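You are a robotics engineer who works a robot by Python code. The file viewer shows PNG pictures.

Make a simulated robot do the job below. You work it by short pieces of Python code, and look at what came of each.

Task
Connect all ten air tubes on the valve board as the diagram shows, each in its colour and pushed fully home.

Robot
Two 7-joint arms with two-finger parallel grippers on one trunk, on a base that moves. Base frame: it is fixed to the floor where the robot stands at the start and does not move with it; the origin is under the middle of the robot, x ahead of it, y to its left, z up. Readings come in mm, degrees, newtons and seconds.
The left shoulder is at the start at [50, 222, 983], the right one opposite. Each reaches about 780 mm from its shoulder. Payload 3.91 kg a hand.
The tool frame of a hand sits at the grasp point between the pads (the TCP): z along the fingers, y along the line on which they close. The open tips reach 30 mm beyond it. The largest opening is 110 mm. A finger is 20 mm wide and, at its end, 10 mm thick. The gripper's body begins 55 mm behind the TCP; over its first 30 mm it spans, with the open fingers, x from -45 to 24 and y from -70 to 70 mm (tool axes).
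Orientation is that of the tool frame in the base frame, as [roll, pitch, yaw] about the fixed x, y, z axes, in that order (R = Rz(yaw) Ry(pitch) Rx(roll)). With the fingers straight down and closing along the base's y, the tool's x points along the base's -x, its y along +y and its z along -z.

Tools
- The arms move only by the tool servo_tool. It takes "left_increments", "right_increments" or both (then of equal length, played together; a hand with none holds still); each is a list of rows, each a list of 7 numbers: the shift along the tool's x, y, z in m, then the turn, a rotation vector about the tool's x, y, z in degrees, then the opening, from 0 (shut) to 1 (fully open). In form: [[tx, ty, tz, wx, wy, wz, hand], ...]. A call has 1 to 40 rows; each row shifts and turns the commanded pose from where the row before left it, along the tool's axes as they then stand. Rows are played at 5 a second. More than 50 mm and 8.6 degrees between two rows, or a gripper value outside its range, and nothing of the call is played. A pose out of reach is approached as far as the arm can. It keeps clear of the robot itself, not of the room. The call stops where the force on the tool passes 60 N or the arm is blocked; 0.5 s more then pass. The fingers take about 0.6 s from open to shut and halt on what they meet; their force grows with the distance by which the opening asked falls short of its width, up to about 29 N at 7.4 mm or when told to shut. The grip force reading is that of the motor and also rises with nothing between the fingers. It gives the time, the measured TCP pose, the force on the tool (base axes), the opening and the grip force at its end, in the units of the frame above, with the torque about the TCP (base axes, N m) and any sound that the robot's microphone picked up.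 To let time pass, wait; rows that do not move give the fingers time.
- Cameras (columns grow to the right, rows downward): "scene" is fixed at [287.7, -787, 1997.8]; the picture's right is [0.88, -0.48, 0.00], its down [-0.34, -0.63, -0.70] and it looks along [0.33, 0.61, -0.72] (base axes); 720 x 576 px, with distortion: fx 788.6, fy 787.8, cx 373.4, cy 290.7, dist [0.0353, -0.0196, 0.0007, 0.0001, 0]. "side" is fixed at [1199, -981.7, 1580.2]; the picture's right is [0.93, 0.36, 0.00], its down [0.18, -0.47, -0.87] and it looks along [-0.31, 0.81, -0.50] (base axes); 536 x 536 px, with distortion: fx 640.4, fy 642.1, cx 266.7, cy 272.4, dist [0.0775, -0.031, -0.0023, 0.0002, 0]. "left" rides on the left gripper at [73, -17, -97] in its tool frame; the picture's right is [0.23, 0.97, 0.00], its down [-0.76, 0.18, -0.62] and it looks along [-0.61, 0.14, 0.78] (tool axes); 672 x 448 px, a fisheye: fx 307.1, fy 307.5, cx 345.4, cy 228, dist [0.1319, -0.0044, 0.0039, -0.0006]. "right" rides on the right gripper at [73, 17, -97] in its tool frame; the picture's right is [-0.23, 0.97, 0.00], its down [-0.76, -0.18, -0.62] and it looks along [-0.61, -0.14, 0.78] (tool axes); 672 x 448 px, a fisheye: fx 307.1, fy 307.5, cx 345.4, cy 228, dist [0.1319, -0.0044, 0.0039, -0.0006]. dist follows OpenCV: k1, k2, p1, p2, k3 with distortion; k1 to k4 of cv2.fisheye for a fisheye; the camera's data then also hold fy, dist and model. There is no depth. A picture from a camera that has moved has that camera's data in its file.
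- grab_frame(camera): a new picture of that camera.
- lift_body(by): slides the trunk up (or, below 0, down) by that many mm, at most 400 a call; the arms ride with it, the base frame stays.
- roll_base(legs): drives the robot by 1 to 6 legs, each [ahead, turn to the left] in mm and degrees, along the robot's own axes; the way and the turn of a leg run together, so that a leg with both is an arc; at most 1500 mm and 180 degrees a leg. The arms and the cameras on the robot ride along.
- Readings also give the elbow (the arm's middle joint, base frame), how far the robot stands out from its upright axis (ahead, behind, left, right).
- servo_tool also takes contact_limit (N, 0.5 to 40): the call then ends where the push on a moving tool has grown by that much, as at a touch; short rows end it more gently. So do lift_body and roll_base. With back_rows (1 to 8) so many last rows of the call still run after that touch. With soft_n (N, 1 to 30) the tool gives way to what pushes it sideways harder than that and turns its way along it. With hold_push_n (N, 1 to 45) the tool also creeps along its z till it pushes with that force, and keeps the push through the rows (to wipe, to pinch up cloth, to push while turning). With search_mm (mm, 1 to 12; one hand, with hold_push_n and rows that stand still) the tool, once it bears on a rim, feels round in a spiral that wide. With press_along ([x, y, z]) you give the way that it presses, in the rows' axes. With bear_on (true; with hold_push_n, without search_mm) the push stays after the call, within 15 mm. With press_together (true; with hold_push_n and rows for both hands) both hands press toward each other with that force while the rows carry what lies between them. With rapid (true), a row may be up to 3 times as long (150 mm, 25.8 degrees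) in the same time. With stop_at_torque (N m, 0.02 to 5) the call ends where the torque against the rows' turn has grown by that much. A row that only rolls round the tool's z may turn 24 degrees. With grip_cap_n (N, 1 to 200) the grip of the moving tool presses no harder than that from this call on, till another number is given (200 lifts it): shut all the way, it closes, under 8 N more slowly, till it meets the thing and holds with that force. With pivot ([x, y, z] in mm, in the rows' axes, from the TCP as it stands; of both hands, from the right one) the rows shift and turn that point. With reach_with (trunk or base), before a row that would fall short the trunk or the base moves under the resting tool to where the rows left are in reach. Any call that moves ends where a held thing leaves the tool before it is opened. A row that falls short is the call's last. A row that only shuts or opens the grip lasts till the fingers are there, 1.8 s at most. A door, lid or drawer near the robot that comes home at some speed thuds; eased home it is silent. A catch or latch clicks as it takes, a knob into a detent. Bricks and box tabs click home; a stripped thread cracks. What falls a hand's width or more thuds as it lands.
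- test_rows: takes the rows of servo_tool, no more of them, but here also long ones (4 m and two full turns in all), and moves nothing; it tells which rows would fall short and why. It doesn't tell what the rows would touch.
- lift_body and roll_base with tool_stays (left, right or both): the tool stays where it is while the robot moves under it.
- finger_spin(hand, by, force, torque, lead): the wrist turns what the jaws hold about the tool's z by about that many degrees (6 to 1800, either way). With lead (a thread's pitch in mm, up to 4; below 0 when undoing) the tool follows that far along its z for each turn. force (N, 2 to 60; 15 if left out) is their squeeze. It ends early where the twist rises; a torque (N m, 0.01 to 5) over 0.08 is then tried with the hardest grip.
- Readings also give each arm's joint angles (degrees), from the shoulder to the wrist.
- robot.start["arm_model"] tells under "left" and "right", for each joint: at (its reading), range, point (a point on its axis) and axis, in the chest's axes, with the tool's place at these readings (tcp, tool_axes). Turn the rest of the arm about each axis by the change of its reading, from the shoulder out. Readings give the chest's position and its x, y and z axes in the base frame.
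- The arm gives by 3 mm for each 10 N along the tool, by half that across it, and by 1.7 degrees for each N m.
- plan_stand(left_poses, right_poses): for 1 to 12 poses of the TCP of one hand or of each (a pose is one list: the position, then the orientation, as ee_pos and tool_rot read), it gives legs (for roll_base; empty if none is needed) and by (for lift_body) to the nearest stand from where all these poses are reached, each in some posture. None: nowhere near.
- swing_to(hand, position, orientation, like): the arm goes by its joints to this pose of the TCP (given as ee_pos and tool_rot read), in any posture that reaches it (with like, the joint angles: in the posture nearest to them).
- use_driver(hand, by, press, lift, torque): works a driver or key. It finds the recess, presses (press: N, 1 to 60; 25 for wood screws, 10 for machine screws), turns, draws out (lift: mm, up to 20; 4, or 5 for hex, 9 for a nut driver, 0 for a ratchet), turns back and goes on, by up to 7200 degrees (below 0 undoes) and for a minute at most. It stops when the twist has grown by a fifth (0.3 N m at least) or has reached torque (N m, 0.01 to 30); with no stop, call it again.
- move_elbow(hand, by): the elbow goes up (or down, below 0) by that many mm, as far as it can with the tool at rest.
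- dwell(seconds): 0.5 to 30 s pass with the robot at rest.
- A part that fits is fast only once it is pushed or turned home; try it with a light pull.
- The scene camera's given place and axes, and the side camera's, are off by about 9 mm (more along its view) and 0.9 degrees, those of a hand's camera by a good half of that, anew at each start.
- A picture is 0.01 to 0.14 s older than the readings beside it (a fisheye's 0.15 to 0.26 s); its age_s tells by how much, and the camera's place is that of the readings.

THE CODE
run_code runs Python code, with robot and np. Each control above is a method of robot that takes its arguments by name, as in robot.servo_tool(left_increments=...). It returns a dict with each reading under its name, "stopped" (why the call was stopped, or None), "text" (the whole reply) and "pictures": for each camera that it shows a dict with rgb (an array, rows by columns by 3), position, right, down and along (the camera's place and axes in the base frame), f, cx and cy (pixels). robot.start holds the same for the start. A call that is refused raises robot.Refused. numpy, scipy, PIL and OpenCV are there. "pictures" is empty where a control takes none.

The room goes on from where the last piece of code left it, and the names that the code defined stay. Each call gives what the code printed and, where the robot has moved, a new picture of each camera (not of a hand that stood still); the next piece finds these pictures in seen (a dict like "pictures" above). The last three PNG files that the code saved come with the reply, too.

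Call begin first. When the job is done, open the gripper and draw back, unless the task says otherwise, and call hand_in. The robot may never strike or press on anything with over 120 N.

Request:
begin()

```text
The code runs in /workdir/runs/start0.
time: 0.0
left_ee_pos: [309.6, 470.2, 1123.5]
left_tool_rot: [179.9, 0.0, -179.9]
left_contact_force: [-0.4, -0.3, -0.1]
left_moment: [-0.01, 0.0, -0.03]
left_gripper_width: 109.9
left_grip_force: 0.2
left_joint angles: [4.3, 130.0, 15.4, 75.7, 127.6, -115.2, -1.6]
left_elbow: [57.7, 447.0, 1179.4]
right_ee_pos: [337.3, 55.2, 1148.9]
right_tool_rot: [-180.0, 0.0, 180.0]
right_contact_force: [-0.7, 1.1, 1.0]
right_moment: [-0.02, -0.01, 0.0]
right_gripper_width: 110.1
right_grip_force: 0.2
right_joint angles: [137.9, -3.5, -84.2, 56.7, -47.9, 115.2, -107.3]
right_elbow: [243.9, -183.7, 1206.5]
trunk travel left (down, up): [-225.0, 257.0]
robot x, y, heading: [1.6, 1.1, -0.1]
stands out: [382.0, 293.0, 540.0, 293.0]
chest position: [0.9, -1.5, 983.2]
chest axes: [[1.0, 0.0, 0.0], [0.0, 1.0, 0.0], [0.0, 0.0, 1.0]]
at 0 s; pictures: scene, right, left, side
```

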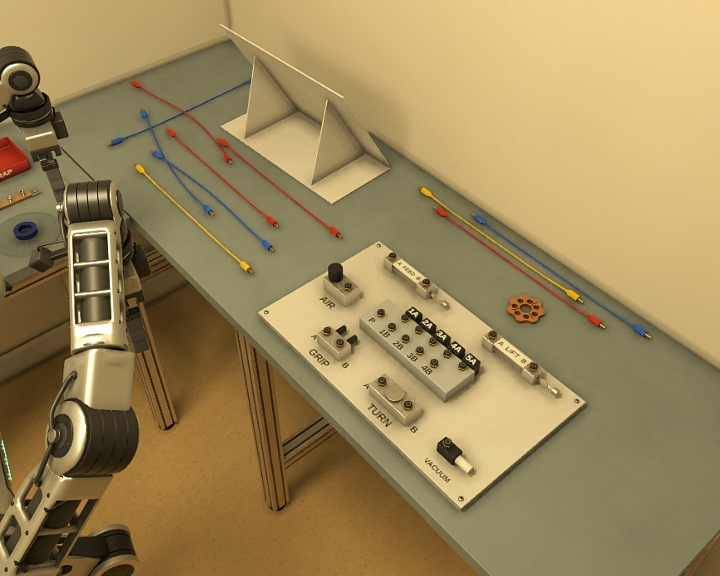

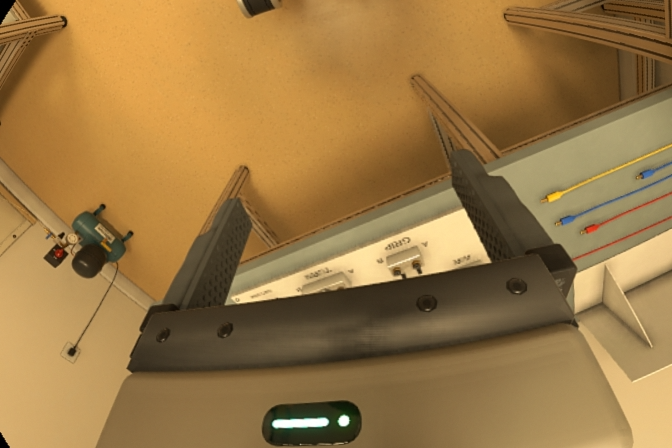

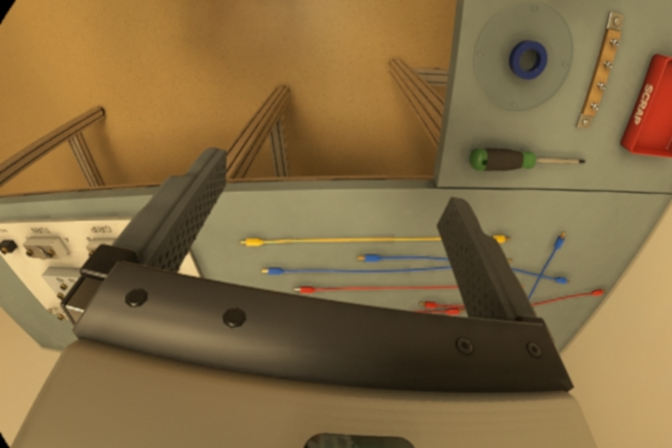

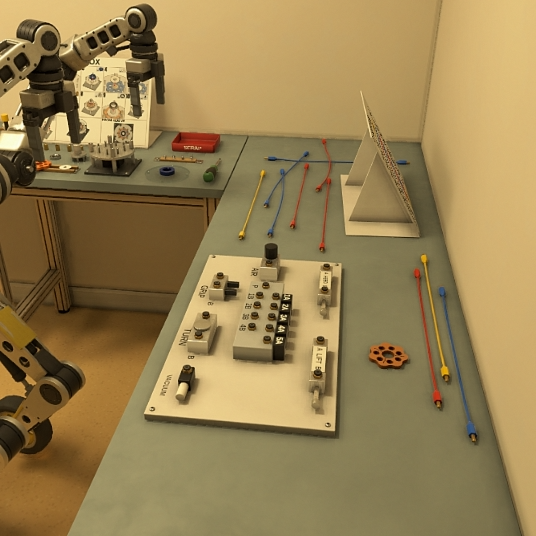

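```python
import numpy as np, cv2, json
from PIL import Image
s=robot.start
print(s.keys())
print(s['arm_model'])
for k,v in s['pictures'].items():
    print(k,{a:b for a,b in v.items() if a!='rgb'})
def save(name,rgb,box=None,z=1):
    im=Image.fromarray(np.asarray(rgb).astype(np.uint8))
    if box: im=im.crop(box)
    if z!=1: im=im.resize((int(im.width*z),int(im.height*z)),Image.LANCZOS)
    im.save(name)
P=s['pictures']
save('a.png',P['scene']['rgb'],(240,220,600,520),3.5)
save('b.png',P['side']['rgb'],(130,80,500,460),3)
save('c.png',P['scene']['rgb'],(80,10,420,290),3.5)
import os; print(os.listdir('.'))
```

```text
dict_keys(['stopped', 'text', 'time', 'left_ee_pos', 'left_tool_rot', 'left_contact_force', 'left_moment', 'left_gripper_width', 'left_grip_force', 'left_joint angles', 'left_elbow', 'right_ee_pos', 'right_tool_rot', 'right_contact_force', 'right_moment', 'right_gripper_width', 'right_grip_force', 'right_joint angles', 'right_elbow', 'trunk travel left (down, up)', 'robot x, y, heading', 'stands out', 'chest position', 'chest axes', 'pictures', 'arm_model'])
{'left': {'at': [4.34, 130.05, 15.38, 75.65, 127.63, -115.17, -1.57], 'range': [[-66.0, 170.0], [-23.0, 147.0], [-147.0, 147.0], [2.0, 144.0], [-164.0, 164.0], [-115.0, 115.0], [-172.0, 172.0]], 'point': [[50.0, 157.8, 0.0], [50.0, 222.2, 0.0], [45.7, 290.6, 57.3], [54.4, 446.6, 196.4], [132.2, 464.6, 246.7], [309.3, 469.3, 330.1], [309.3, 469.4, 275.1]], 'axis': [[0.0, -1.0, 0.0], [0.9971, 0.0, 0.0756], [0.0486, -0.7655, -0.6416], [0.3203, 0.6204, -0.7159], [-0.9045, -0.0244, -0.4257], [0.0274, -0.9996, -0.0011], [-0.0005, -0.0011, 1.0]], 'slides': [False, False, False, False, False, False, False], 'tcp': [309.4, 469.6, 140.1], 'tool_axes': [[-1.0, 0.0, -0.0005], [0.0, 1.0, 0.0011], [0.0005, 0.0011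, -1.0]]}, 'right': {'at': [137.9, -3.51, -84.17, 56.74, -47.9, 115.16, -107.34], 'range': [[-66.0, 170.0], [-23.0, 147.0], [-147.0, 147.0], [2.0, 144.0], [-164.0, 164.0], [-115.0, 115.0], [-172.0, 172.0]], 'point': [[50.0, -157.8, 0.0], [50.0, -222.2, 0.0], [109.7, -216.8, 66.1], [246.8, -184.2, 220.9], [284.2, -114.4, 272.2], [337.0, 54.8, 355.5], [337.0, 54.8, 300.5]], 'axis': [[0.0, -1.0, 0.0], [0.742, 0.0, -0.6704], [0.6692, 0.0612, 0.7406], [-0.734, -0.1013, 0.6716], [0.2699, 0.8639, 0.4253], [-0.9545, 0.2982, 0.0001], [0.0, 0.0002, -1.0]], 'slides': [False, False, False, False, False, False, False], 'tcp': [337.0, 54.8, 165.5], 'tool_axes': [[-1.0, 0.0001, 0.0], [0.0001, 1.0, 0.0002], [0.0, 0.0002, -1.0]]}}
scene {'position': array([ 287.7, -787. , 1997.8]), 'right': array([ 0.8798, -0.4753,  0.    ]), 'down': array([-0.3411, -0.6313, -0.6965]), 'along': array([ 0.3311,  0.6128, -0.7176]), 'f': 788.6, 'cx': 373.4, 'cy': 290.7, 'fy': 787.8, 'dist': array([ 0.0353, -0.0196,  0.0007,  0.0001,  0.    ]), 'model': 'radial', 'age_s': 0.054}
right {'position': array([ 264.3,   72.1, 1245.2]), 'right': array([0.2282, 0.9736, 0.0013]), 'down': array([ 0.76  , -0.179 ,  0.6248]), 'along': array([ 0.6085, -0.1417, -0.7808]), 'f': 307.1, 'cx': 345.4, 'cy': 228.0, 'fy': 307.5, 'dist': array([ 0.1319, -0.0044,  0.0039, -0.0006]), 'model': 'fisheye', 'age_s': 0.191}
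left {'position': array([ 237. ,  453.1, 1218.4]), 'right': array([-0.2281,  0.9737,  0.0016]), 'down': array([0.7606, 0.1772, 0.6246]), 'along': array([ 0.6078,  0.1435, -0.781 ]), 'f': 307.1, 'cx': 345.4, 'cy': 228.0, 'fy': 307.5, 'dist': array([ 0.1319, -0.0044,  0.0039, -0.0006]), 'model': 'fisheye', 'age_s': 0.243}
side {'position': array([1199. , -981.7, 1580.2]), 'right': array([0.9328, 0.3603, 0.    ]), 'down': array([ 0.1796, -0.465 , -0.8669]), 'along': array([-0.3124,  0.8087, -0.4985]), 'f': 640.4, 'cx': 266.7, 'cy': 272.4, 'fy': 642.1, 'dist': array([ 0.0775, -0.031 , -0.0023,  0.0002,  0.    ]), 'model': 'radial', 'age_s': 0.026}
['now.json', '.link', '.new', 'a.png', '.mark', 'c.png', '.shown', 'printed.txt', 'pics', 'b.png']
at 0 s; pictures: a.png, b.png, c.png
```

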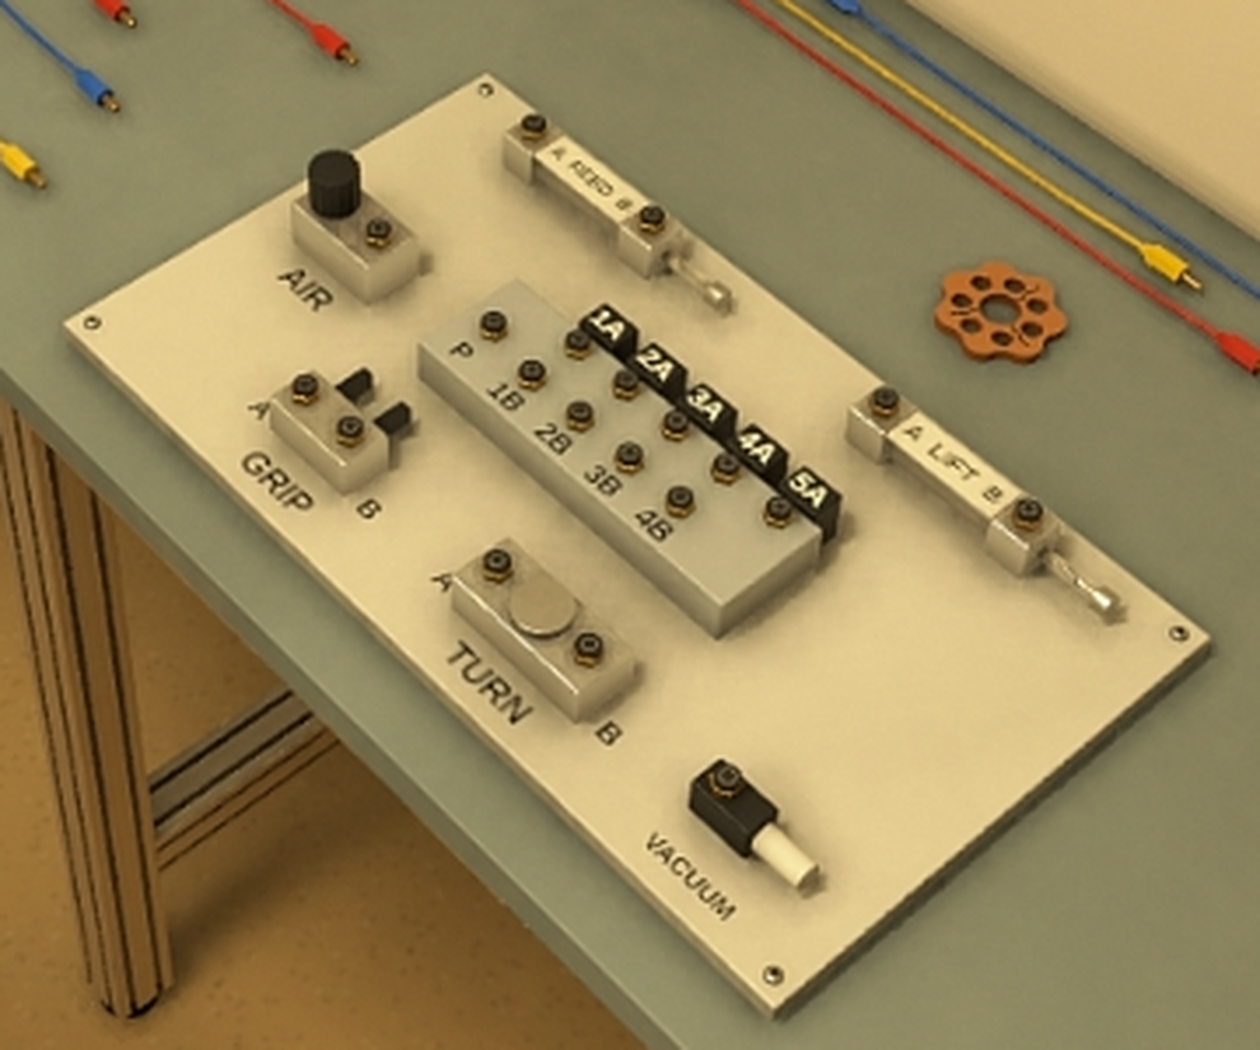

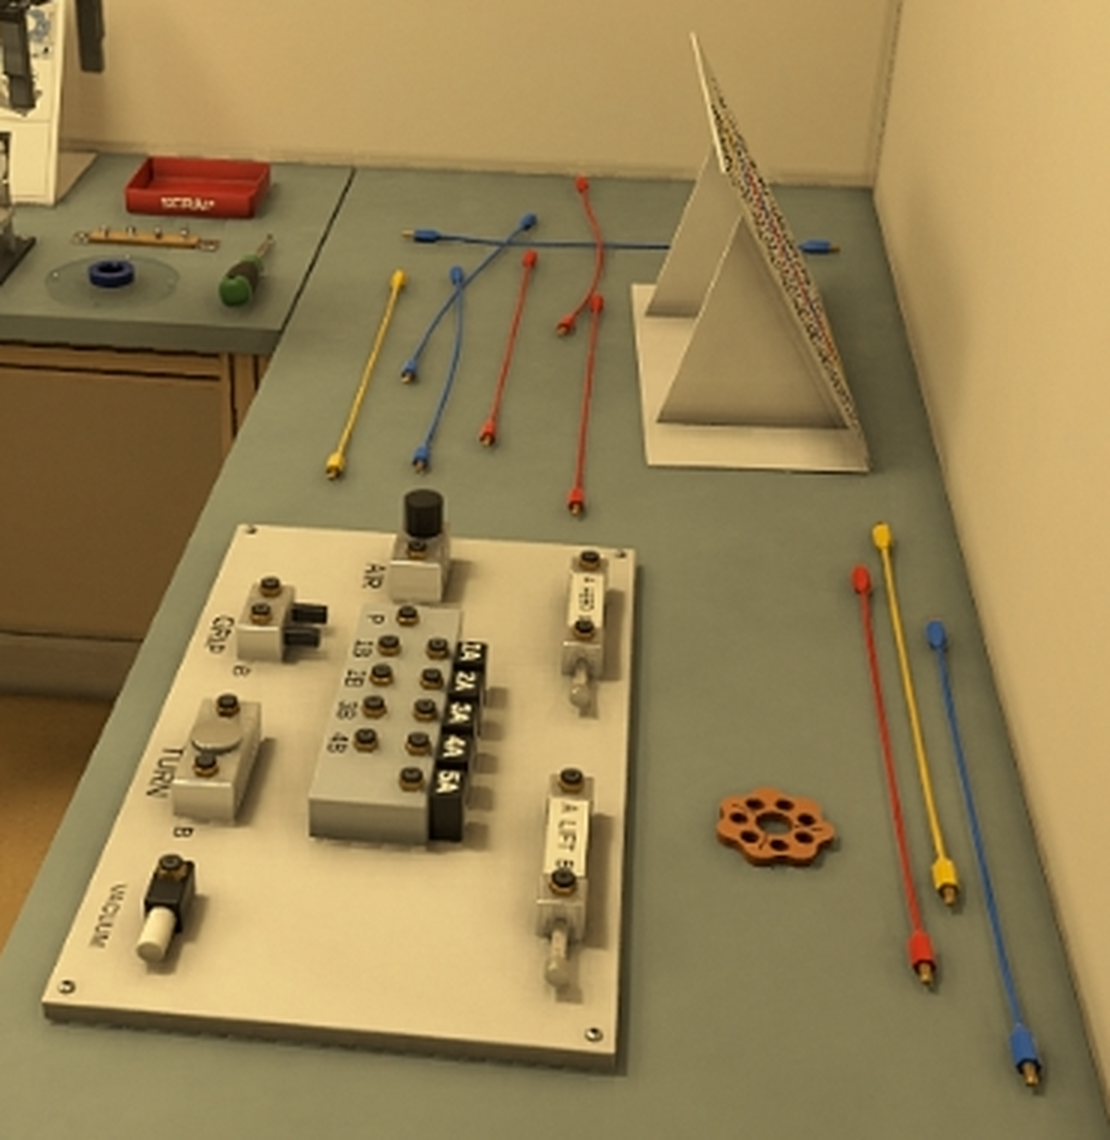

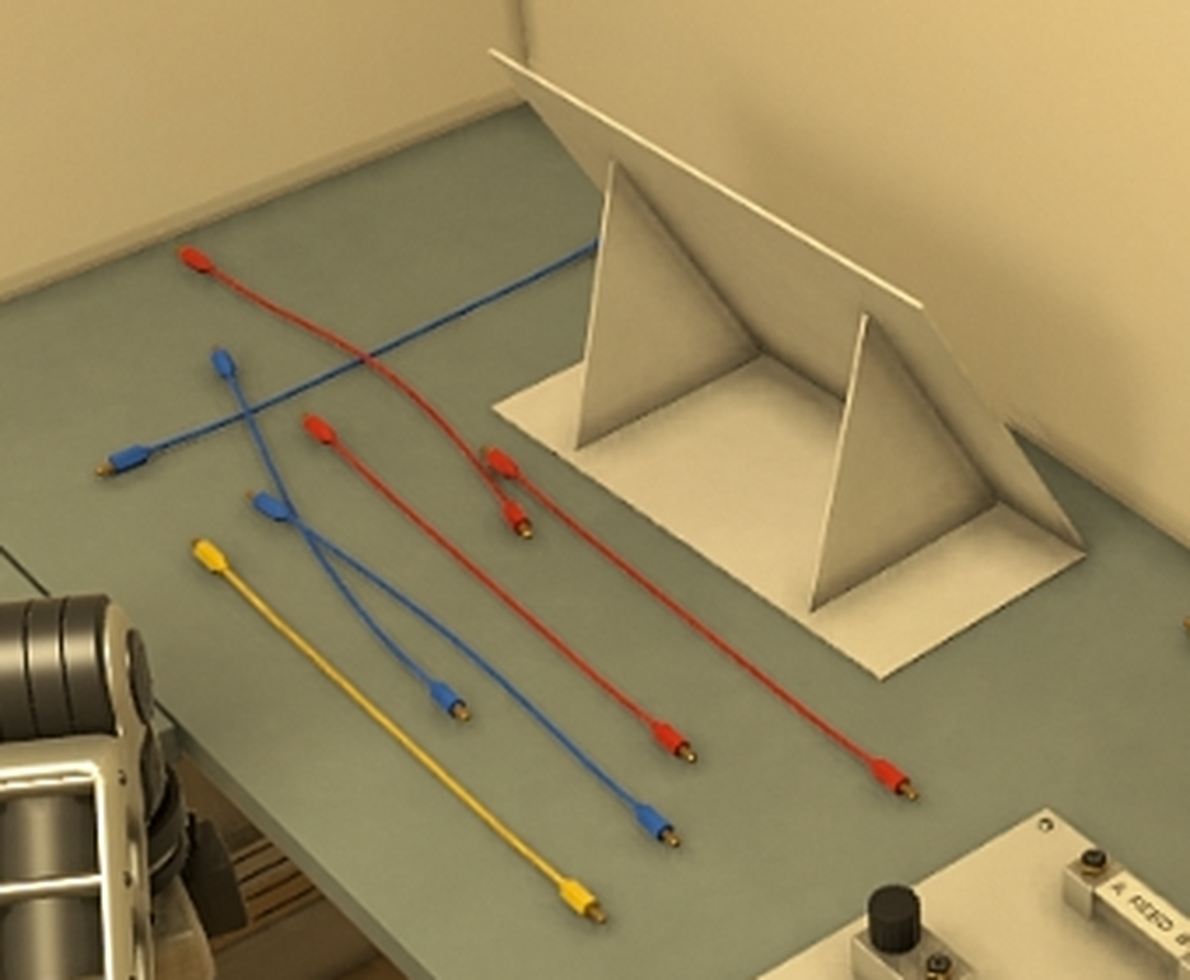

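```python
from scipy.spatial.transform import Rotation as Rot
import time
def camR(c): 
    M=np.array([c['right'],c['down'],c['along']],float).T
    u,_,vt=np.linalg.svd(M); return u@vt
def Kof(c): return np.array([[c['f'],0,c['cx']],[0,c.get('fy',c['f']),c['cy']],[0,0,1.]])
def ray(c,uv):
    p=np.array(uv,float).reshape(-1,1,2)
    if c['model']=='fisheye':
        x=(p[:,0,0]-c['cx'])/c['f']; y=(p[:,0,1]-c['cy'])/c['fy']
        td=np.hypot(x,y); k=c['dist']; th=td.copy()
        for _ in range(20):
            t2=th*th
            f=th*(1+k[0]*t2+k[1]*t2**2+k[2]*t2**3+k[3]*t2**4)-td
            df=1+3*k[0]*t2+5*k[1]*t2**2+7*k[2]*t2**3+9*k[3]*t2**4
            th=th-f/df
        sc=np.sin(th)/np.maximum(td,1e-12)
        d=np.stack([x*sc,y*sc,np.cos(th)],1)
    else:
        n=cv2.undistortPoints(p,Kof(c),np.array(c['dist'],float)).reshape(-1,2)
        d=np.c_[n,np.ones(len(n))]; d/=np.linalg.norm(d,axis=1,keepdims=True)
    d=d@camR(c).T
    return d[0] if np.ndim(uv)==1 else d
def proj(c,X):
    X=np.array(X,float); one=X.ndim==1; X=X.reshape(-1,3)
    q=(X-np.array(c['position']))@camR(c)
    k=c['dist']
    if c['model']=='fisheye':
        r=np.hypot(q[:,0],q[:,1]); th=np.arctan2(r,q[:,2]); t2=th*th
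        td=th*(1+k[0]*t2+k[1]*t2**2+k[2]*t2**3+k[3]*t2**4)
        s_=td/np.maximum(r,1e-12)
        uv=np.stack([c['f']*q[:,0]*s_+c['cx'],c['fy']*q[:,1]*s_+c['cy']],1)
    else:
        x=q[:,0]/q[:,2]; y=q[:,1]/q[:,2]; r2=x*x+y*y
        rad=1+k[0]*r2+k[1]*r2**2+k[4]*r2**3
        xd=x*rad+2*k[2]*x*y+k[3]*(r2+2*x*x); yd=y*rad+k[2]*(r2+2*y*y)+2*k[3]*x*y
        uv=np.stack([c['f']*xd+c['cx'],c['fy']*yd+c['cy']],1)
    return uv[0] if one else uv
def onz(c,uv,z):
    d=ray(c,uv); p=np.array(c['position'],float)
    if d.ndim==1: return p+d*(z-p[2])/d[2]
    return p+d*((z-p[2])/d[:,2])[:,None]
def tri(obs):
    A=np.zeros((3,3)); b=np.zeros(3); L=[]
    for c,uv in obs:
        d=ray(c,uv); p=np.array(c['position'],float); M=np.eye(3)-np.outer(d,d); A+=M; b+=M@p; L.append((M,p))
    X=np.linalg.solve(A,b)
    return X,[float(np.linalg.norm(M@(X-p))) for M,p in L]
np.set_printoptions(precision=1,suppress=True,linewidth=160)
sa=lambda x,y:(240+(x+.5)/3.5-.5,220+(y+.5)/3.5-.5)
sb=lambda x,y:(130+(x+.5)/3-.5,80+(y+.5)/3-.5)
sc_=lambda x,y:(80+(x+.5)/3.5-.5,10+(y+.5)/3.5-.5)
pts={'AIR':((378,230),(417,547)),'P':((493,322),(407,614)),'1B':((531,371),(388,644)),'2B':((579,413),(381,673)),'3B':((628,455),(373,705)),'4B':((680,498),(365,738)),
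'1A':((578,341),(438,647)),'2A':((625,382),(432,677)),'3A':((675,423),(425,708)),'4A':((725,466),(418,741)),'5A':((778,510),(411,777)),
'FEEDA':((534,123),(589,559)),'FEEDB':((651,215),(583,627)),'LIFTA':((885,399),(571,776)),'LIFTB':((1028,510),(563,879)),
'GRIPA':((304,386),(270,585)),'GRIPB':((349,427),(260,611)),'TURNA':((497,561),(227,703)),'TURNB':((589,645),(205,764)),'VAC':((727,775),(170,864)),
's1':((92,322),(251,529)),'s2':((486,90),(621,553)),'s3':((1179,633),(593,1034)),'s4':((773,974),(67,987)),'knob':((334,165),(423,498))}
port0={}
for k,(a,b) in pts.items():
    X,e=tri([(P['scene'],sa(*a)),(P['side'],sb(*b))]); port0[k]=X; print(k,X,np.round(e,1))
pts2={'topnear':((921,304),(724,170)),'topfar':((490,50),(693,34)),'basenearfront':((880,679),(648,464)),'basenearback':((1086,553),(868,470)),'basefarfront':((493,407),(632,285)),
'y1':((578,898),(336,462)),'y1b':((210,556),(398,281)),'b1':((654,822),(422,457)),'b1b':((271,506),(457,275)),'b2':((447,698),(410,370)),'b2b':((223,364),(526,221)),
'r1':((670,738),(488,431)),'r1b':((319,429),(530,259)),'r2':((889,777),(577,500)),'r2b':((501,463),(597,303)),'r3':((515,515),(565,324)),'r3b':((196,260),(583,185)),'b3':((129,459),(427,236))}
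for k,(a,b) in pts2.items():
    X,e=tri([(P['scene'],sc_(*a)),(P['side'],sb(*b))]); print(k,X,np.round(e,1))
```

```text
AIR [755.9 186.8 893.2] [5.4 5.4]
P [781.4  99.2 889.1] [4.5 4.5]
1B [782.8  59.3 887.7] [4.4 4.4]
2B [791.6  22.9 887.1] [3.4 3.4]
3B [800.4 -13.2 885.8] [3.3 3.3]
4B [809.7 -50.1 885.6] [2.9 2.9]
1A [816.2  66.8 887.8] [3.8 3.8]
2A [824.8  31.1 886.3] [3.1 3.1]
3A [833.6  -5.8 886.4] [2.7 2.7]
4A [842.1 -42.  885.4] [2.1 2.1]
5A [851.3 -78.6 884.2] [1.8 1.8]
FEEDA [877.6 225.6 887.9] [6.1 6.1]
FEEDB [900.6 130.8 886.7] [4.6 4.6]
LIFTA [942.8 -41.6 883.8] [1.7 1.7]
LIFTB [ 966.7 -136.8  881.1] [1. 1.]
GRIPA [671.6 108.8 885. ] [5.2 5.2]
GRIPB [680.3  72.4 884.8] [4.7 4.7]
TURNA [707.9 -39.6 882. ] [3.7 3.7]
TURNB [ 723.9 -104.9  880.2] [3.1 3.1]
VAC [ 746.4 -197.7  875.3] [2.1 2.1]
s1 [597.9 231.2 855.5] [6. 6.]
s2 [883.6 294.6 857.3] [4.9 4.9]
s3 [1008.8 -216.5  846. ] [0.3 0.3]
s4 [ 721.8 -280.8  841.9] [0.9 0.9]
knob [747.2 223.3 915.5] [6.3 6.3]
topnear [ 900.6  482.9 1107.7] [7.8 7.8]
topfar [ 780.9  871.3 1113.3] [12.4 12.4]
basenearfront [858.8 474.  848.1] [7.3 7.3]
basenearback [1037.   520.6  853.2] [8.2 8.2]
basefarfront [740.4 858.7 858.4] [12.5 12.5]
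y1 [610.4 374.5 851. ] [6.4 6.4]
y1b [511.4 781.  859.5] [13. 13.]
b1 [675.3 413.1 850.9] [7.9 7.9]
b1b [564.2 814.4 861.1] [12.6 12.6]
b2 [602.5 575.9 855.4] [9.9 9.9]
b2b [584.3 985.5 867. ] [14.2 14.2]
r1 [713.4 476.7 854.1] [8.2 8.2]
r1b [621.4 884.7 862. ] [13. 13.]
r2 [821.8 385.9 848.9] [6.6 6.6]
r2b [721.5 792.5 859.5] [11.2 11.2]
r3 [707.7 729.7 859.7] [11.8 11.8]
r3b [ 607.4 1129.1  867. ] [15.3 15.3]
b3 [494.2 911.6 862. ] [13.1 13.1]
at 0 s; pictures: none, as the robot has not moved
```

```python
c=P['scene']
for n,uv in {'front1':(130,218),'front2':(300,385),'front3':(495,570),'corner_far':(230,40),'wall1':(400,152),'wall2':(715,365),'rightend':(718,540),'tab2':(62,148)}.items():
    print(n,onz(c,uv,843))
for n,uv in {'leg1':(277,508),'leg2':(167,428)}.items(): print(n,onz(c,uv,0))
c=P['side']
for n,uv in {'front1':(222,198),'front2':(75,530),'corner_far':(422,142),'wall1':(530,530),'tab2a':(0,187),'leg2':(203,290),'wheel':(30,455)}.items():
    print(n,onz(c,uv,843 if n not in('leg2','wheel') else 0))
c=P['left']
for n,uv in {'leg1':(103,110),'leg2':(287,88),'leg3':(393,62)}.items(): print('L',n,onz(c,uv,0))
for n,uv in {'e1':(10,197),'e2':(300,189),'e3':(437,187),'e4':(462,10)}.items(): print('L',n,onz(c,uv,843))
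c=P['right']
for n,uv in {'leg0':(245,168),'leg1':(415,77),'leg2':(507,14),'leg00':(63,20),'w':(260,12)}.items(): print('R',n,onz(c,uv,0))
save('a.png',P['side']['rgb'],(0,0,240,536),2)
save('b.png',P['scene']['rgb'],(0,0,300,576),2)
print(robot.plan_stand(left_poses=[[950,680,1300,180,0,17]]))
```

```text
front1 [449.9 657.1 843. ]
front2 [588.3  51.5 843. ]
front3 [ 702.3 -406.5  843. ]
corner_far [ 938.3 1303.3  843. ]
wall1 [1104.2  586.7  843. ]
wall2 [1287.7 -272.   843. ]
rightend [1034.4 -529.   843. ]
tab2 [379.5 994.4 843. ]
leg1 [573.7 305.7   0. ]
leg2 [388.6 707.3   0. ]
front1 [462.  568.2 843. ]
front2 [ 746.6 -527.6  843. ]
corner_far [ 916.5 1267.7  843. ]
wall1 [1317.  -305.5  843. ]
tab2a [-177.6  399.3  843. ]
leg2 [ -11.8 1318.2    0. ]
wheel [-83.1 182.1   0. ]
L leg1 [ 777.8 -521.7    0. ]
L leg2 [562.8 299.5   0. ]
L leg3 [376.7 669.5   0. ]
L e1 [ 600.2 -114.3  843. ]
L e2 [474.4 442.6 843. ]
L e3 [425.5 633.6 843. ]
L e4 [203.3 576.8 843. ]
R leg0 [ 784.5 -523.3    0. ]
R leg1 [564.  282.1   0. ]
R leg2 [381.1 663.9   0. ]
R leg00 [  -96. -1034.     0.]
R w [ 196.5 -226.     0. ]
{'stopped': None, 'text': 'legs: None\nby: None', 'legs': None, 'by': None, 'pictures': {}}
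at 0 s; pictures: scene, side, a.png, b.png
```

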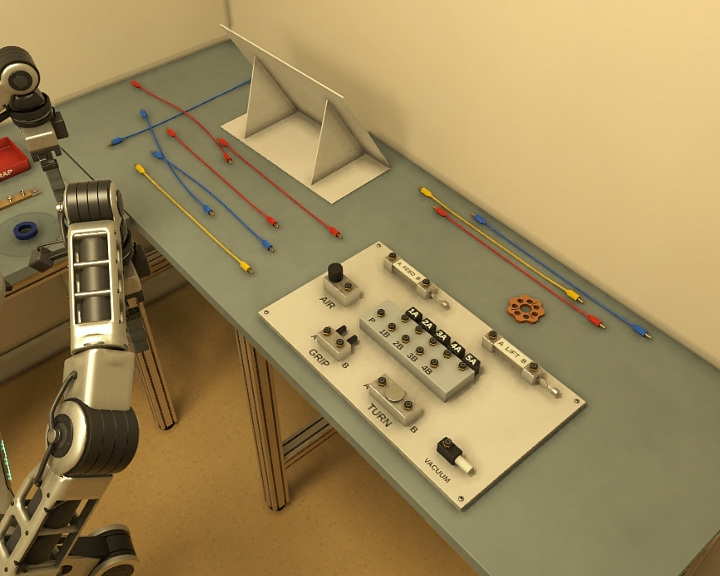

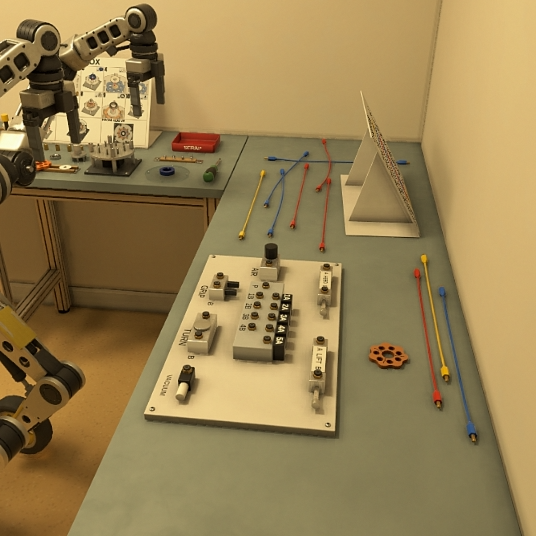

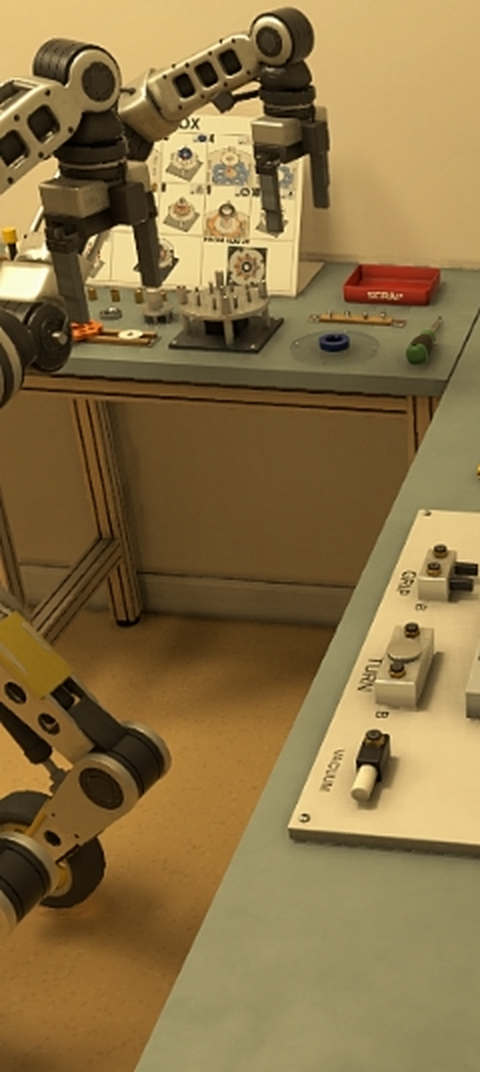

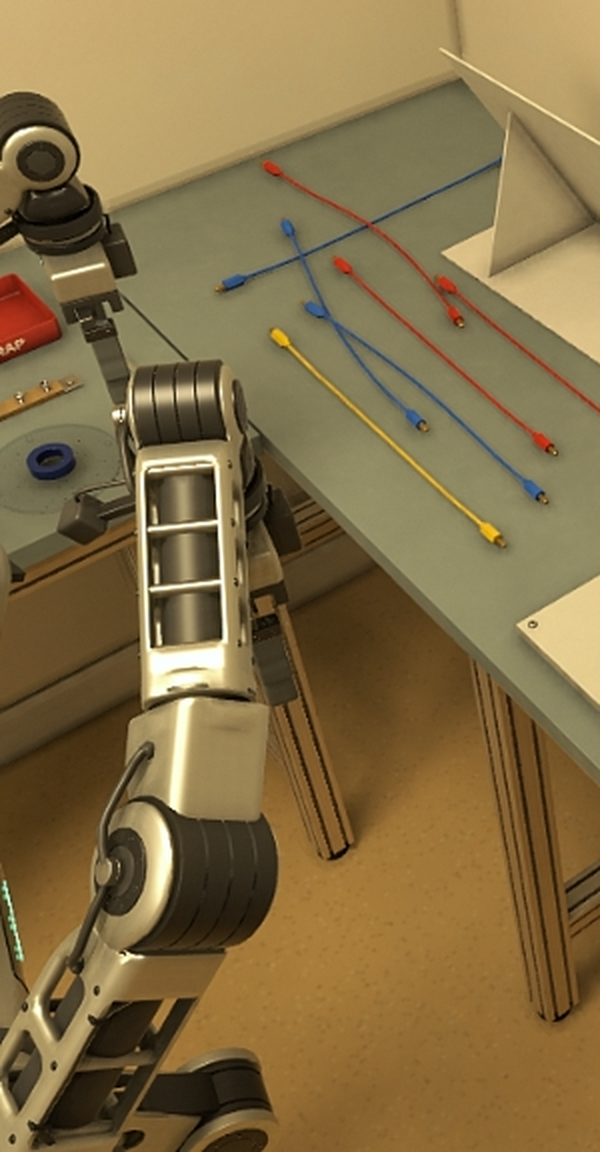

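```python
AM=robot.start['arm_model']
def rv(a,t):
    a=np.asarray(a,float); a=a/np.linalg.norm(a)
    K=np.array([[0,-a[2],a[1]],[a[2],0,-a[0]],[-a[1],a[0],0]])
    return np.eye(3)+np.sin(t)*K+(1-np.cos(t))*K@K
def fk(h,q,full=False):
    m=AM[h]; R=np.eye(3); t=np.zeros(3); ps=[]; ax=[]
    for i in range(7):
        p=np.array(m['point'][i]); a=np.array(m['axis'][i])
        ps.append(R@p+t); ax.append(R@a/np.linalg.norm(a))
        Ri=rv(a,np.radians(q[i]-m['at'][i])); ti=p-Ri@p
        t=R@ti+t; R=R@Ri
    tcp=R@np.array(m['tcp'])+t; Rt=R@np.array(m['tool_axes']).T
    return (tcp,Rt,np.array(ps),np.array(ax)) if full else (tcp,Rt)
for h in AM:
    tcp,Rt,ps,ax=fk(h,np.zeros(7),True); print(h,tcp,'\n',Rt,'\n',ps,'\n',ax)
TH=np.radians(14.0)
RT=rv([0,0,1],TH)
def T2B(p): return RT@np.array(p,float)
def B2T(p): return np.array(p,float)@RT
S=robot.start
def upd(r):
    global S
    if 'left_ee_pos' in r: S=r
    return r
r=upd(robot.lift_body(by=200)); print(r['text'])
```

```text
left [  49.9  222.1 -775.6] 
 [[-1. -0.  0.]
 [-0.  1. -0.]
 [-0. -0. -1.]] 
 [[  50.   157.8    0. ]
 [  50.   222.2    0. ]
 [  50.   222.2  -89.3]
 [  69.9  222.2 -297.6]
 [  49.9  222.1 -389.8]
 [  49.9  222.  -585.6]
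 [  49.9  222.  -640.6]] 
 [[ 0. -1.  0.]
 [ 1.  0. -0.]
 [ 0.  0.  1.]
 [ 0. -1. -0.]
 [ 0.  0.  1.]
 [ 0. -1.  0.]
 [-0.  0.  1.]]
right [  50.  -222.3 -775.7] 
 [[-1. -0. -0.]
 [-0.  1.  0.]
 [ 0.  0. -1.]] 
 [[  50.  -157.8    0. ]
 [  50.  -222.2    0. ]
 [  50.  -222.3  -89.2]
 [  70.  -222.3 -297.6]
 [  50.  -222.2 -389.8]
 [  50.  -222.3 -585.7]
 [  50.  -222.3 -640.7]] 
 [[ 0. -1.  0.]
 [-1.  0. -0.]
 [-0. -0. -1.]
 [ 0. -1.  0.]
 [-0. -0. -1.]
 [ 0. -1.  0.]
 [-0.  0. -1.]]
time: 2.9
left_ee_pos: [308.8, 470.0, 1323.1]
left_tool_rot: [179.9, 0.0, -179.9]
left_contact_force: [-0.3, 0.3, -0.5]
left_moment: [0.01, 0.0, 0.0]
left_gripper_width: 109.9
left_grip_force: 0.1
left_joint angles: [4.2, 130.0, 15.6, 75.5, 127.5, -115.3, -1.5]
left_elbow: [52.7, 449.5, 1377.6]
right_ee_pos: [338.5, 54.4, 1347.1]
right_tool_rot: [-180.0, 0.0, 180.0]
right_contact_force: [0.5, 0.5, 0.1]
right_moment: [0.01, 0.03, 0.02]
right_gripper_width: 110.1
right_grip_force: 0.1
right_joint angles: [137.9, -3.5, -84.0, 56.6, -48.0, 115.3, -107.3]
right_elbow: [247.3, -184.7, 1404.5]
trunk travel left (down, up): [-425.0, 57.0]
robot x, y, heading: [1.6, 1.1, -0.1]
stands out: [382.0, 293.0, 540.0, 293.0]
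chest position: [0.1, 0.2, 1181.6]
chest axes: [[1.0, 0.0, -0.0002], [0.0, 1.0, -0.0001], [0.0002, 0.0001, 1.0]]
at 3 s; pictures: scene, right, left, side
```

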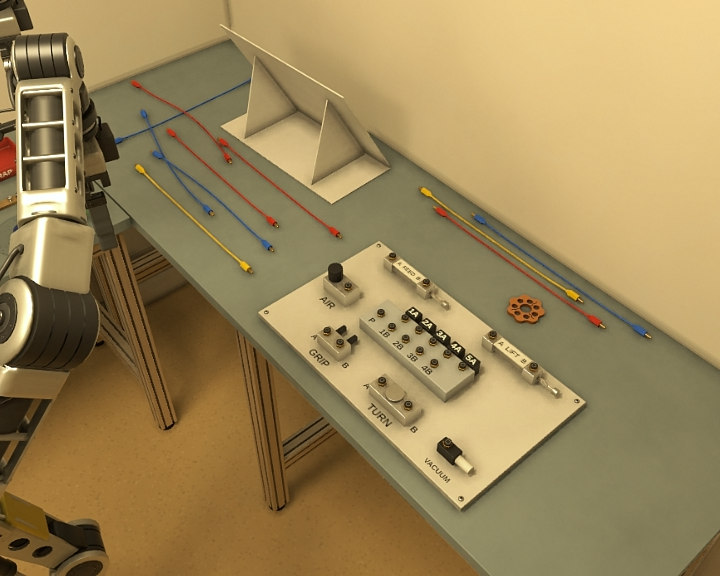

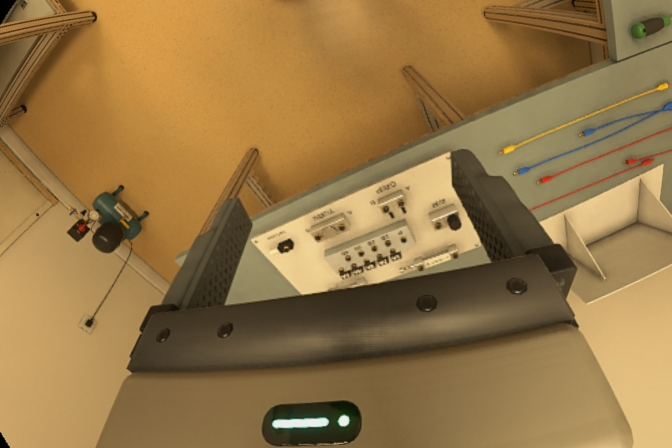

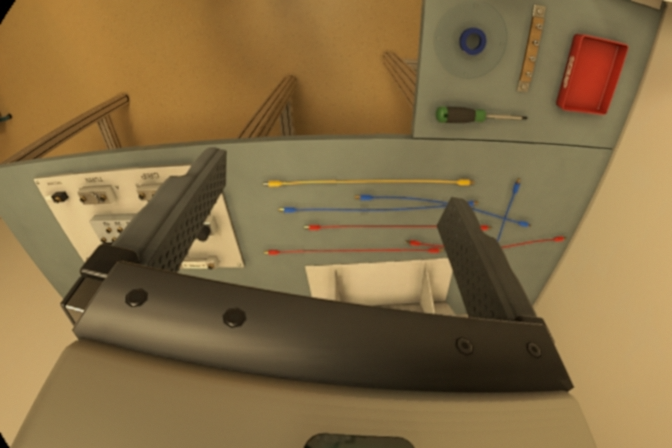

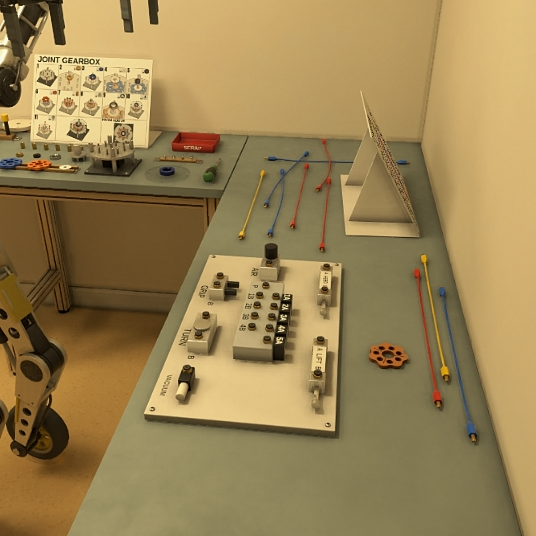

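```python
from scipy.optimize import least_squares
def eul2R(e): return Rot.from_euler('xyz',e,degrees=True).as_matrix()
def R2eul(R): return Rot.from_matrix(R).as_euler('xyz',degrees=True)
def pose(h,r=None):
    r=r or S; return np.array(r[h+'_ee_pos'],float),eul2R(r[h+'_tool_rot'])
def chest(r=None):
    r=r or S; return np.array(r['chest position'],float),np.array(r['chest axes'],float).T
RNG=np.array(AM['left']['range'])
def ik1(h,pc,Rc,q0,wq=0.0,iters=60,margin=3):
    q=np.array(q0,float); lo=RNG[:,0]+margin; hi=RNG[:,1]-margin; q=np.clip(q,lo,hi)
    for it in range(iters):
        t,R,ps,ax=fk(h,q,True)
        e=np.r_[pc-t,200*Rot.from_matrix(Rc@R.T).as_rotvec()]
        if np.linalg.norm(e)<0.3: break
        J=np.vstack([np.cross(ax,t-ps).T,200*ax.T])
        act=np.ones(7,bool)
        for _ in range(3):
            Ja=J*act; dq=np.degrees(Ja.T@np.linalg.solve(Ja@Ja.T+100*np.eye(6),e))
            bad=((q<=lo+1e-6)&(dq<0))|((q>=hi-1e-6)&(dq>0))
            if not (bad&act).any(): break
            act&=~bad
        m=np.abs(dq).max()
        if m>20: dq*=20/m
        q=np.clip(q+dq,lo,hi)
    return q,np.linalg.norm(e)
rng=np.random.default_rng(0)
def iks(h,p,R,ch=None,n=24):
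    cp,cR=ch or chest(); pc=cR.T@(np.array(p)-cp); Rc=cR.T@R; out=[]
    if np.linalg.norm(pc-190*Rc[:,2]-np.array([50,222.2 if h=='left' else -222.2,0]))>586: return []
    for i in range(n):
        q0=rng.uniform([-20,0,-90,20,-150,-90,-160],[130,110,90,120,150,90,160])
        q,e=ik1(h,pc,Rc,q0)
        if e<1:
            t,Rr,ps,ax=fk(h,q,True)
            out.append((float(np.minimum(q-RNG[:,0],RNG[:,1]-q).min()),q,cR@ps[3]+cp))
    out.sort(key=lambda a:-a[0]); return out
def standT(u,v,hd,z): return (T2B([u,v,z]),rv([0,0,1],TH+np.radians(hd)))
def toolR(zdir,xhint):
    z=np.array(zdir,float); z/=np.linalg.norm(z); x=np.array(xhint,float); x-=z*(x@z); x/=np.linalg.norm(x)
    return np.array([x,np.cross(z,x),z]).T
CAM={}
for h in('left','right'):
    p,R=pose(h,robot.start); c=P[h]
    CAM[h]=dict(t=np.array([73,-17. if h=='left' else 17.,-97]),R=R.T@camR(c)); print(h,R.T@(c['position']-p),np.round(CAM[h]['R'],3).tolist())
def camat(h,p,R):
    c={k:v for k,v in P[h].items() if k!='rgb'}; M=R@CAM[h]['R']
    c.update(position=p+R@CAM[h]['t'],right=M[:,0],down=M[:,1],along=M[:,2]); return c
def rows_to(p0,R0,p1,R1,g,step=25,astep=6,nmin=1,g0=None):
    dv=Rot.from_matrix(R0.T@R1).as_rotvec()
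    n=int(max(nmin,np.ceil(np.linalg.norm(p1-p0)/step),np.ceil(np.degrees(np.linalg.norm(dv))/astep)))
    rows=[]; Rk=R0
    for k in range(n):
        d=Rk.T@((p1-p0)/n)/1000
        gg=g if g0 is None else g0+(g-g0)*(k+1)/n
        rows.append([*map(float,d),*map(float,np.degrees(dv)/n),float(gg)]); Rk=Rk@Rot.from_rotvec(dv/n).as_matrix()
    return rows
G={'left':1.0,'right':1.0}
def brief(r,hs=('left','right')):
    s='t=%.1f stopped=%s'%(r['time'],r['stopped'])
    for h in hs:
        s+='\n %s T%s rot%s F%s w=%.1f gf=%.1f q%s'%(h[0],B2T(r[h+'_ee_pos']),np.array(r[h+'_tool_rot']),B2T(r[h+'_contact_force']),r[h+'_gripper_width'],r[h+'_grip_force'],np.round(r[h+'_joint angles']).astype(int))
    known=('time','left_','right_','trunk','robot x','stands','chest')
    ex=[l for l in r['text'].split('\n') if not l.startswith(known)]
    if ex: s+='\n '+' | '.join(ex)
    print(s)
# search for views of the diagram
ch=standT(390,150,0,1230)
for name,camp,zd,xh in [('top',[1080,430,1260],[0.3,0.2,-1],[1,0,0]),('top2',[1050,430,1300],[0.5,0,-1],[1,0,0]),('side',[1110,260,1130],[0.6,0.6,-0.5],[1,-0.5,0.3]),('side2',[1090,330,1200],[0.5,0.4,-0.8],[1,-0.3,0.3])]:
    R=RT@toolR(zd,xh); p=T2B(camp)-R@CAM['left']['t']
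    w=B2T(p-190*R[:,2]); sh=B2T(ch[0]+ch[1]@np.array([50,222,0]))
    print(name,'tcp',B2T(p),'wrist',w,np.linalg.norm(w-sh))
```

```text
left [ 72.6 -16.8 -94.9] [[0.226, -0.761, -0.608], [0.974, 0.177, 0.141], [0.0, -0.624, 0.781]]
right [ 73.   16.9 -96.3] [[-0.228, -0.76, -0.609], [0.974, -0.179, -0.142], [-0.001, -0.625, 0.781]]
top tcp [1037.3  435.6 1145.2] wrist [ 983.7  399.9 1324. ] 552.4822104397665
top2 tcp [1028.1  413.  1180.6] wrist [ 943.1  413.  1350.5] 518.9753162771152
side tcp [1110.3  346.6 1043.2] wrist [ 994.6  230.8 1139.7] 579.3495266554471
side2 tcp [1072.3  377.2 1088.3] wrist [ 979.5  303.  1236.6] 543.9826631545781
at 3 s; pictures: none, as the robot has not moved
```

```python
def baseT(r=None):
    r=r or S; x,y,hd=r['robot x, y, heading']; p=B2T([x,y,0]); return np.array([p[0],p[1],hd-14])
r=upd(robot.roll_base(legs=[[0,45],[290,0],[0,-31]])); brief(r); print(baseT(),r['stands out'])
```

```text
t=8.6 stopped=None
 l T[ 559.8  621.7 1323.6] rot[ 179.9   -0.1 -165.7] F[ 1.1  0.1 -0.3] w=109.9 gf=0.0 q[   4  130   16   75  128 -116   -2]
 r T[ 589.6  205.5 1347.6] rot[-180.     0.  -165.7] F[0.5 0.3 0.3] w=110.1 gf=0.1 q[ 138   -4  -84   56  -48  116 -107]
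[253.9 152.2   0.2] [382.0, 293.0, 540.0, 293.0]
at 9 s; pictures: scene, right, left, side
```

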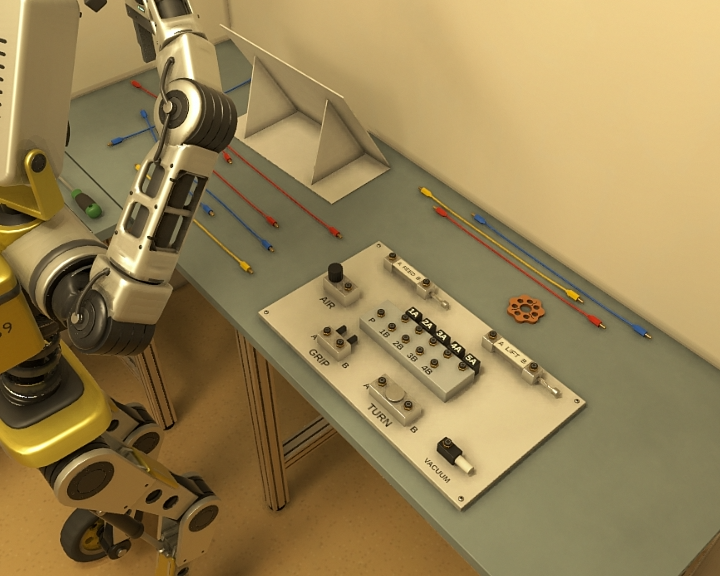

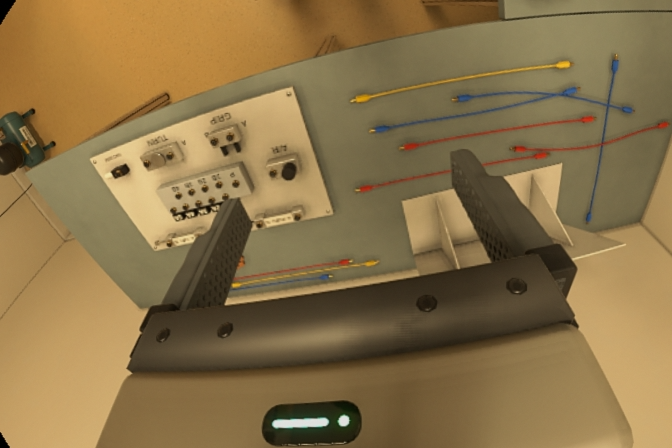

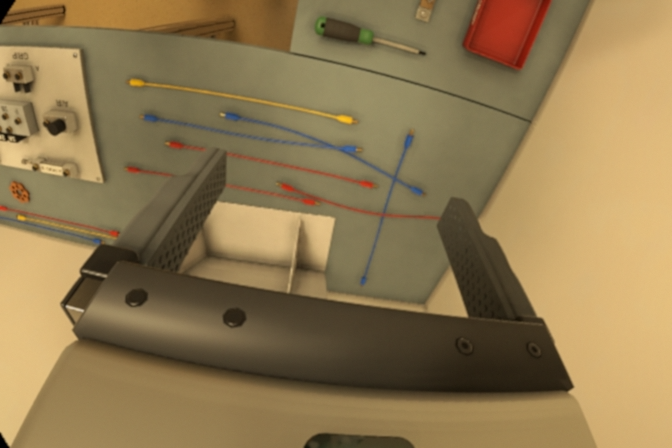

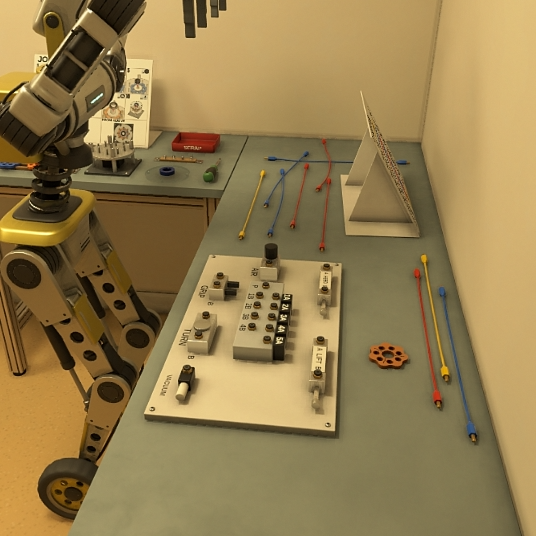

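```python
sc,sd=seen['scene'],seen['side']
for n,a,b in [('kneeR',(203,516),(110,393)),('hipR',(93,478),(21,272)),('pelvis FR',(100,420),(66,235)),('kneeL',(147,440),(140,339)),('wheelL?',(90,538),(71,490))]:
    X,e=tri([(sc,a),(sd,b)]); print(n,B2T(X)-np.r_[baseT()[:2],0],np.round(e,1))
save('a.png',sc['rgb'],(0,250,320,576),3)
save('b.png',sd['rgb'],(0,130,260,536),2.5)
```

```text
kneeR [ 114.1 -153.7  481. ] [11.2 11.2]
hipR [ -47.4 -171.3  839.6] [9.7 9.7]
pelvis FR [ 22.1 -93.3 886.1] [8.5 8.5]
kneeL [123.6  82.4 486.2] [13.1 13.1]
wheelL? [-95.7 106.2   0.2] [149.8 149.8]
at 9 s; pictures: a.png, b.png
```

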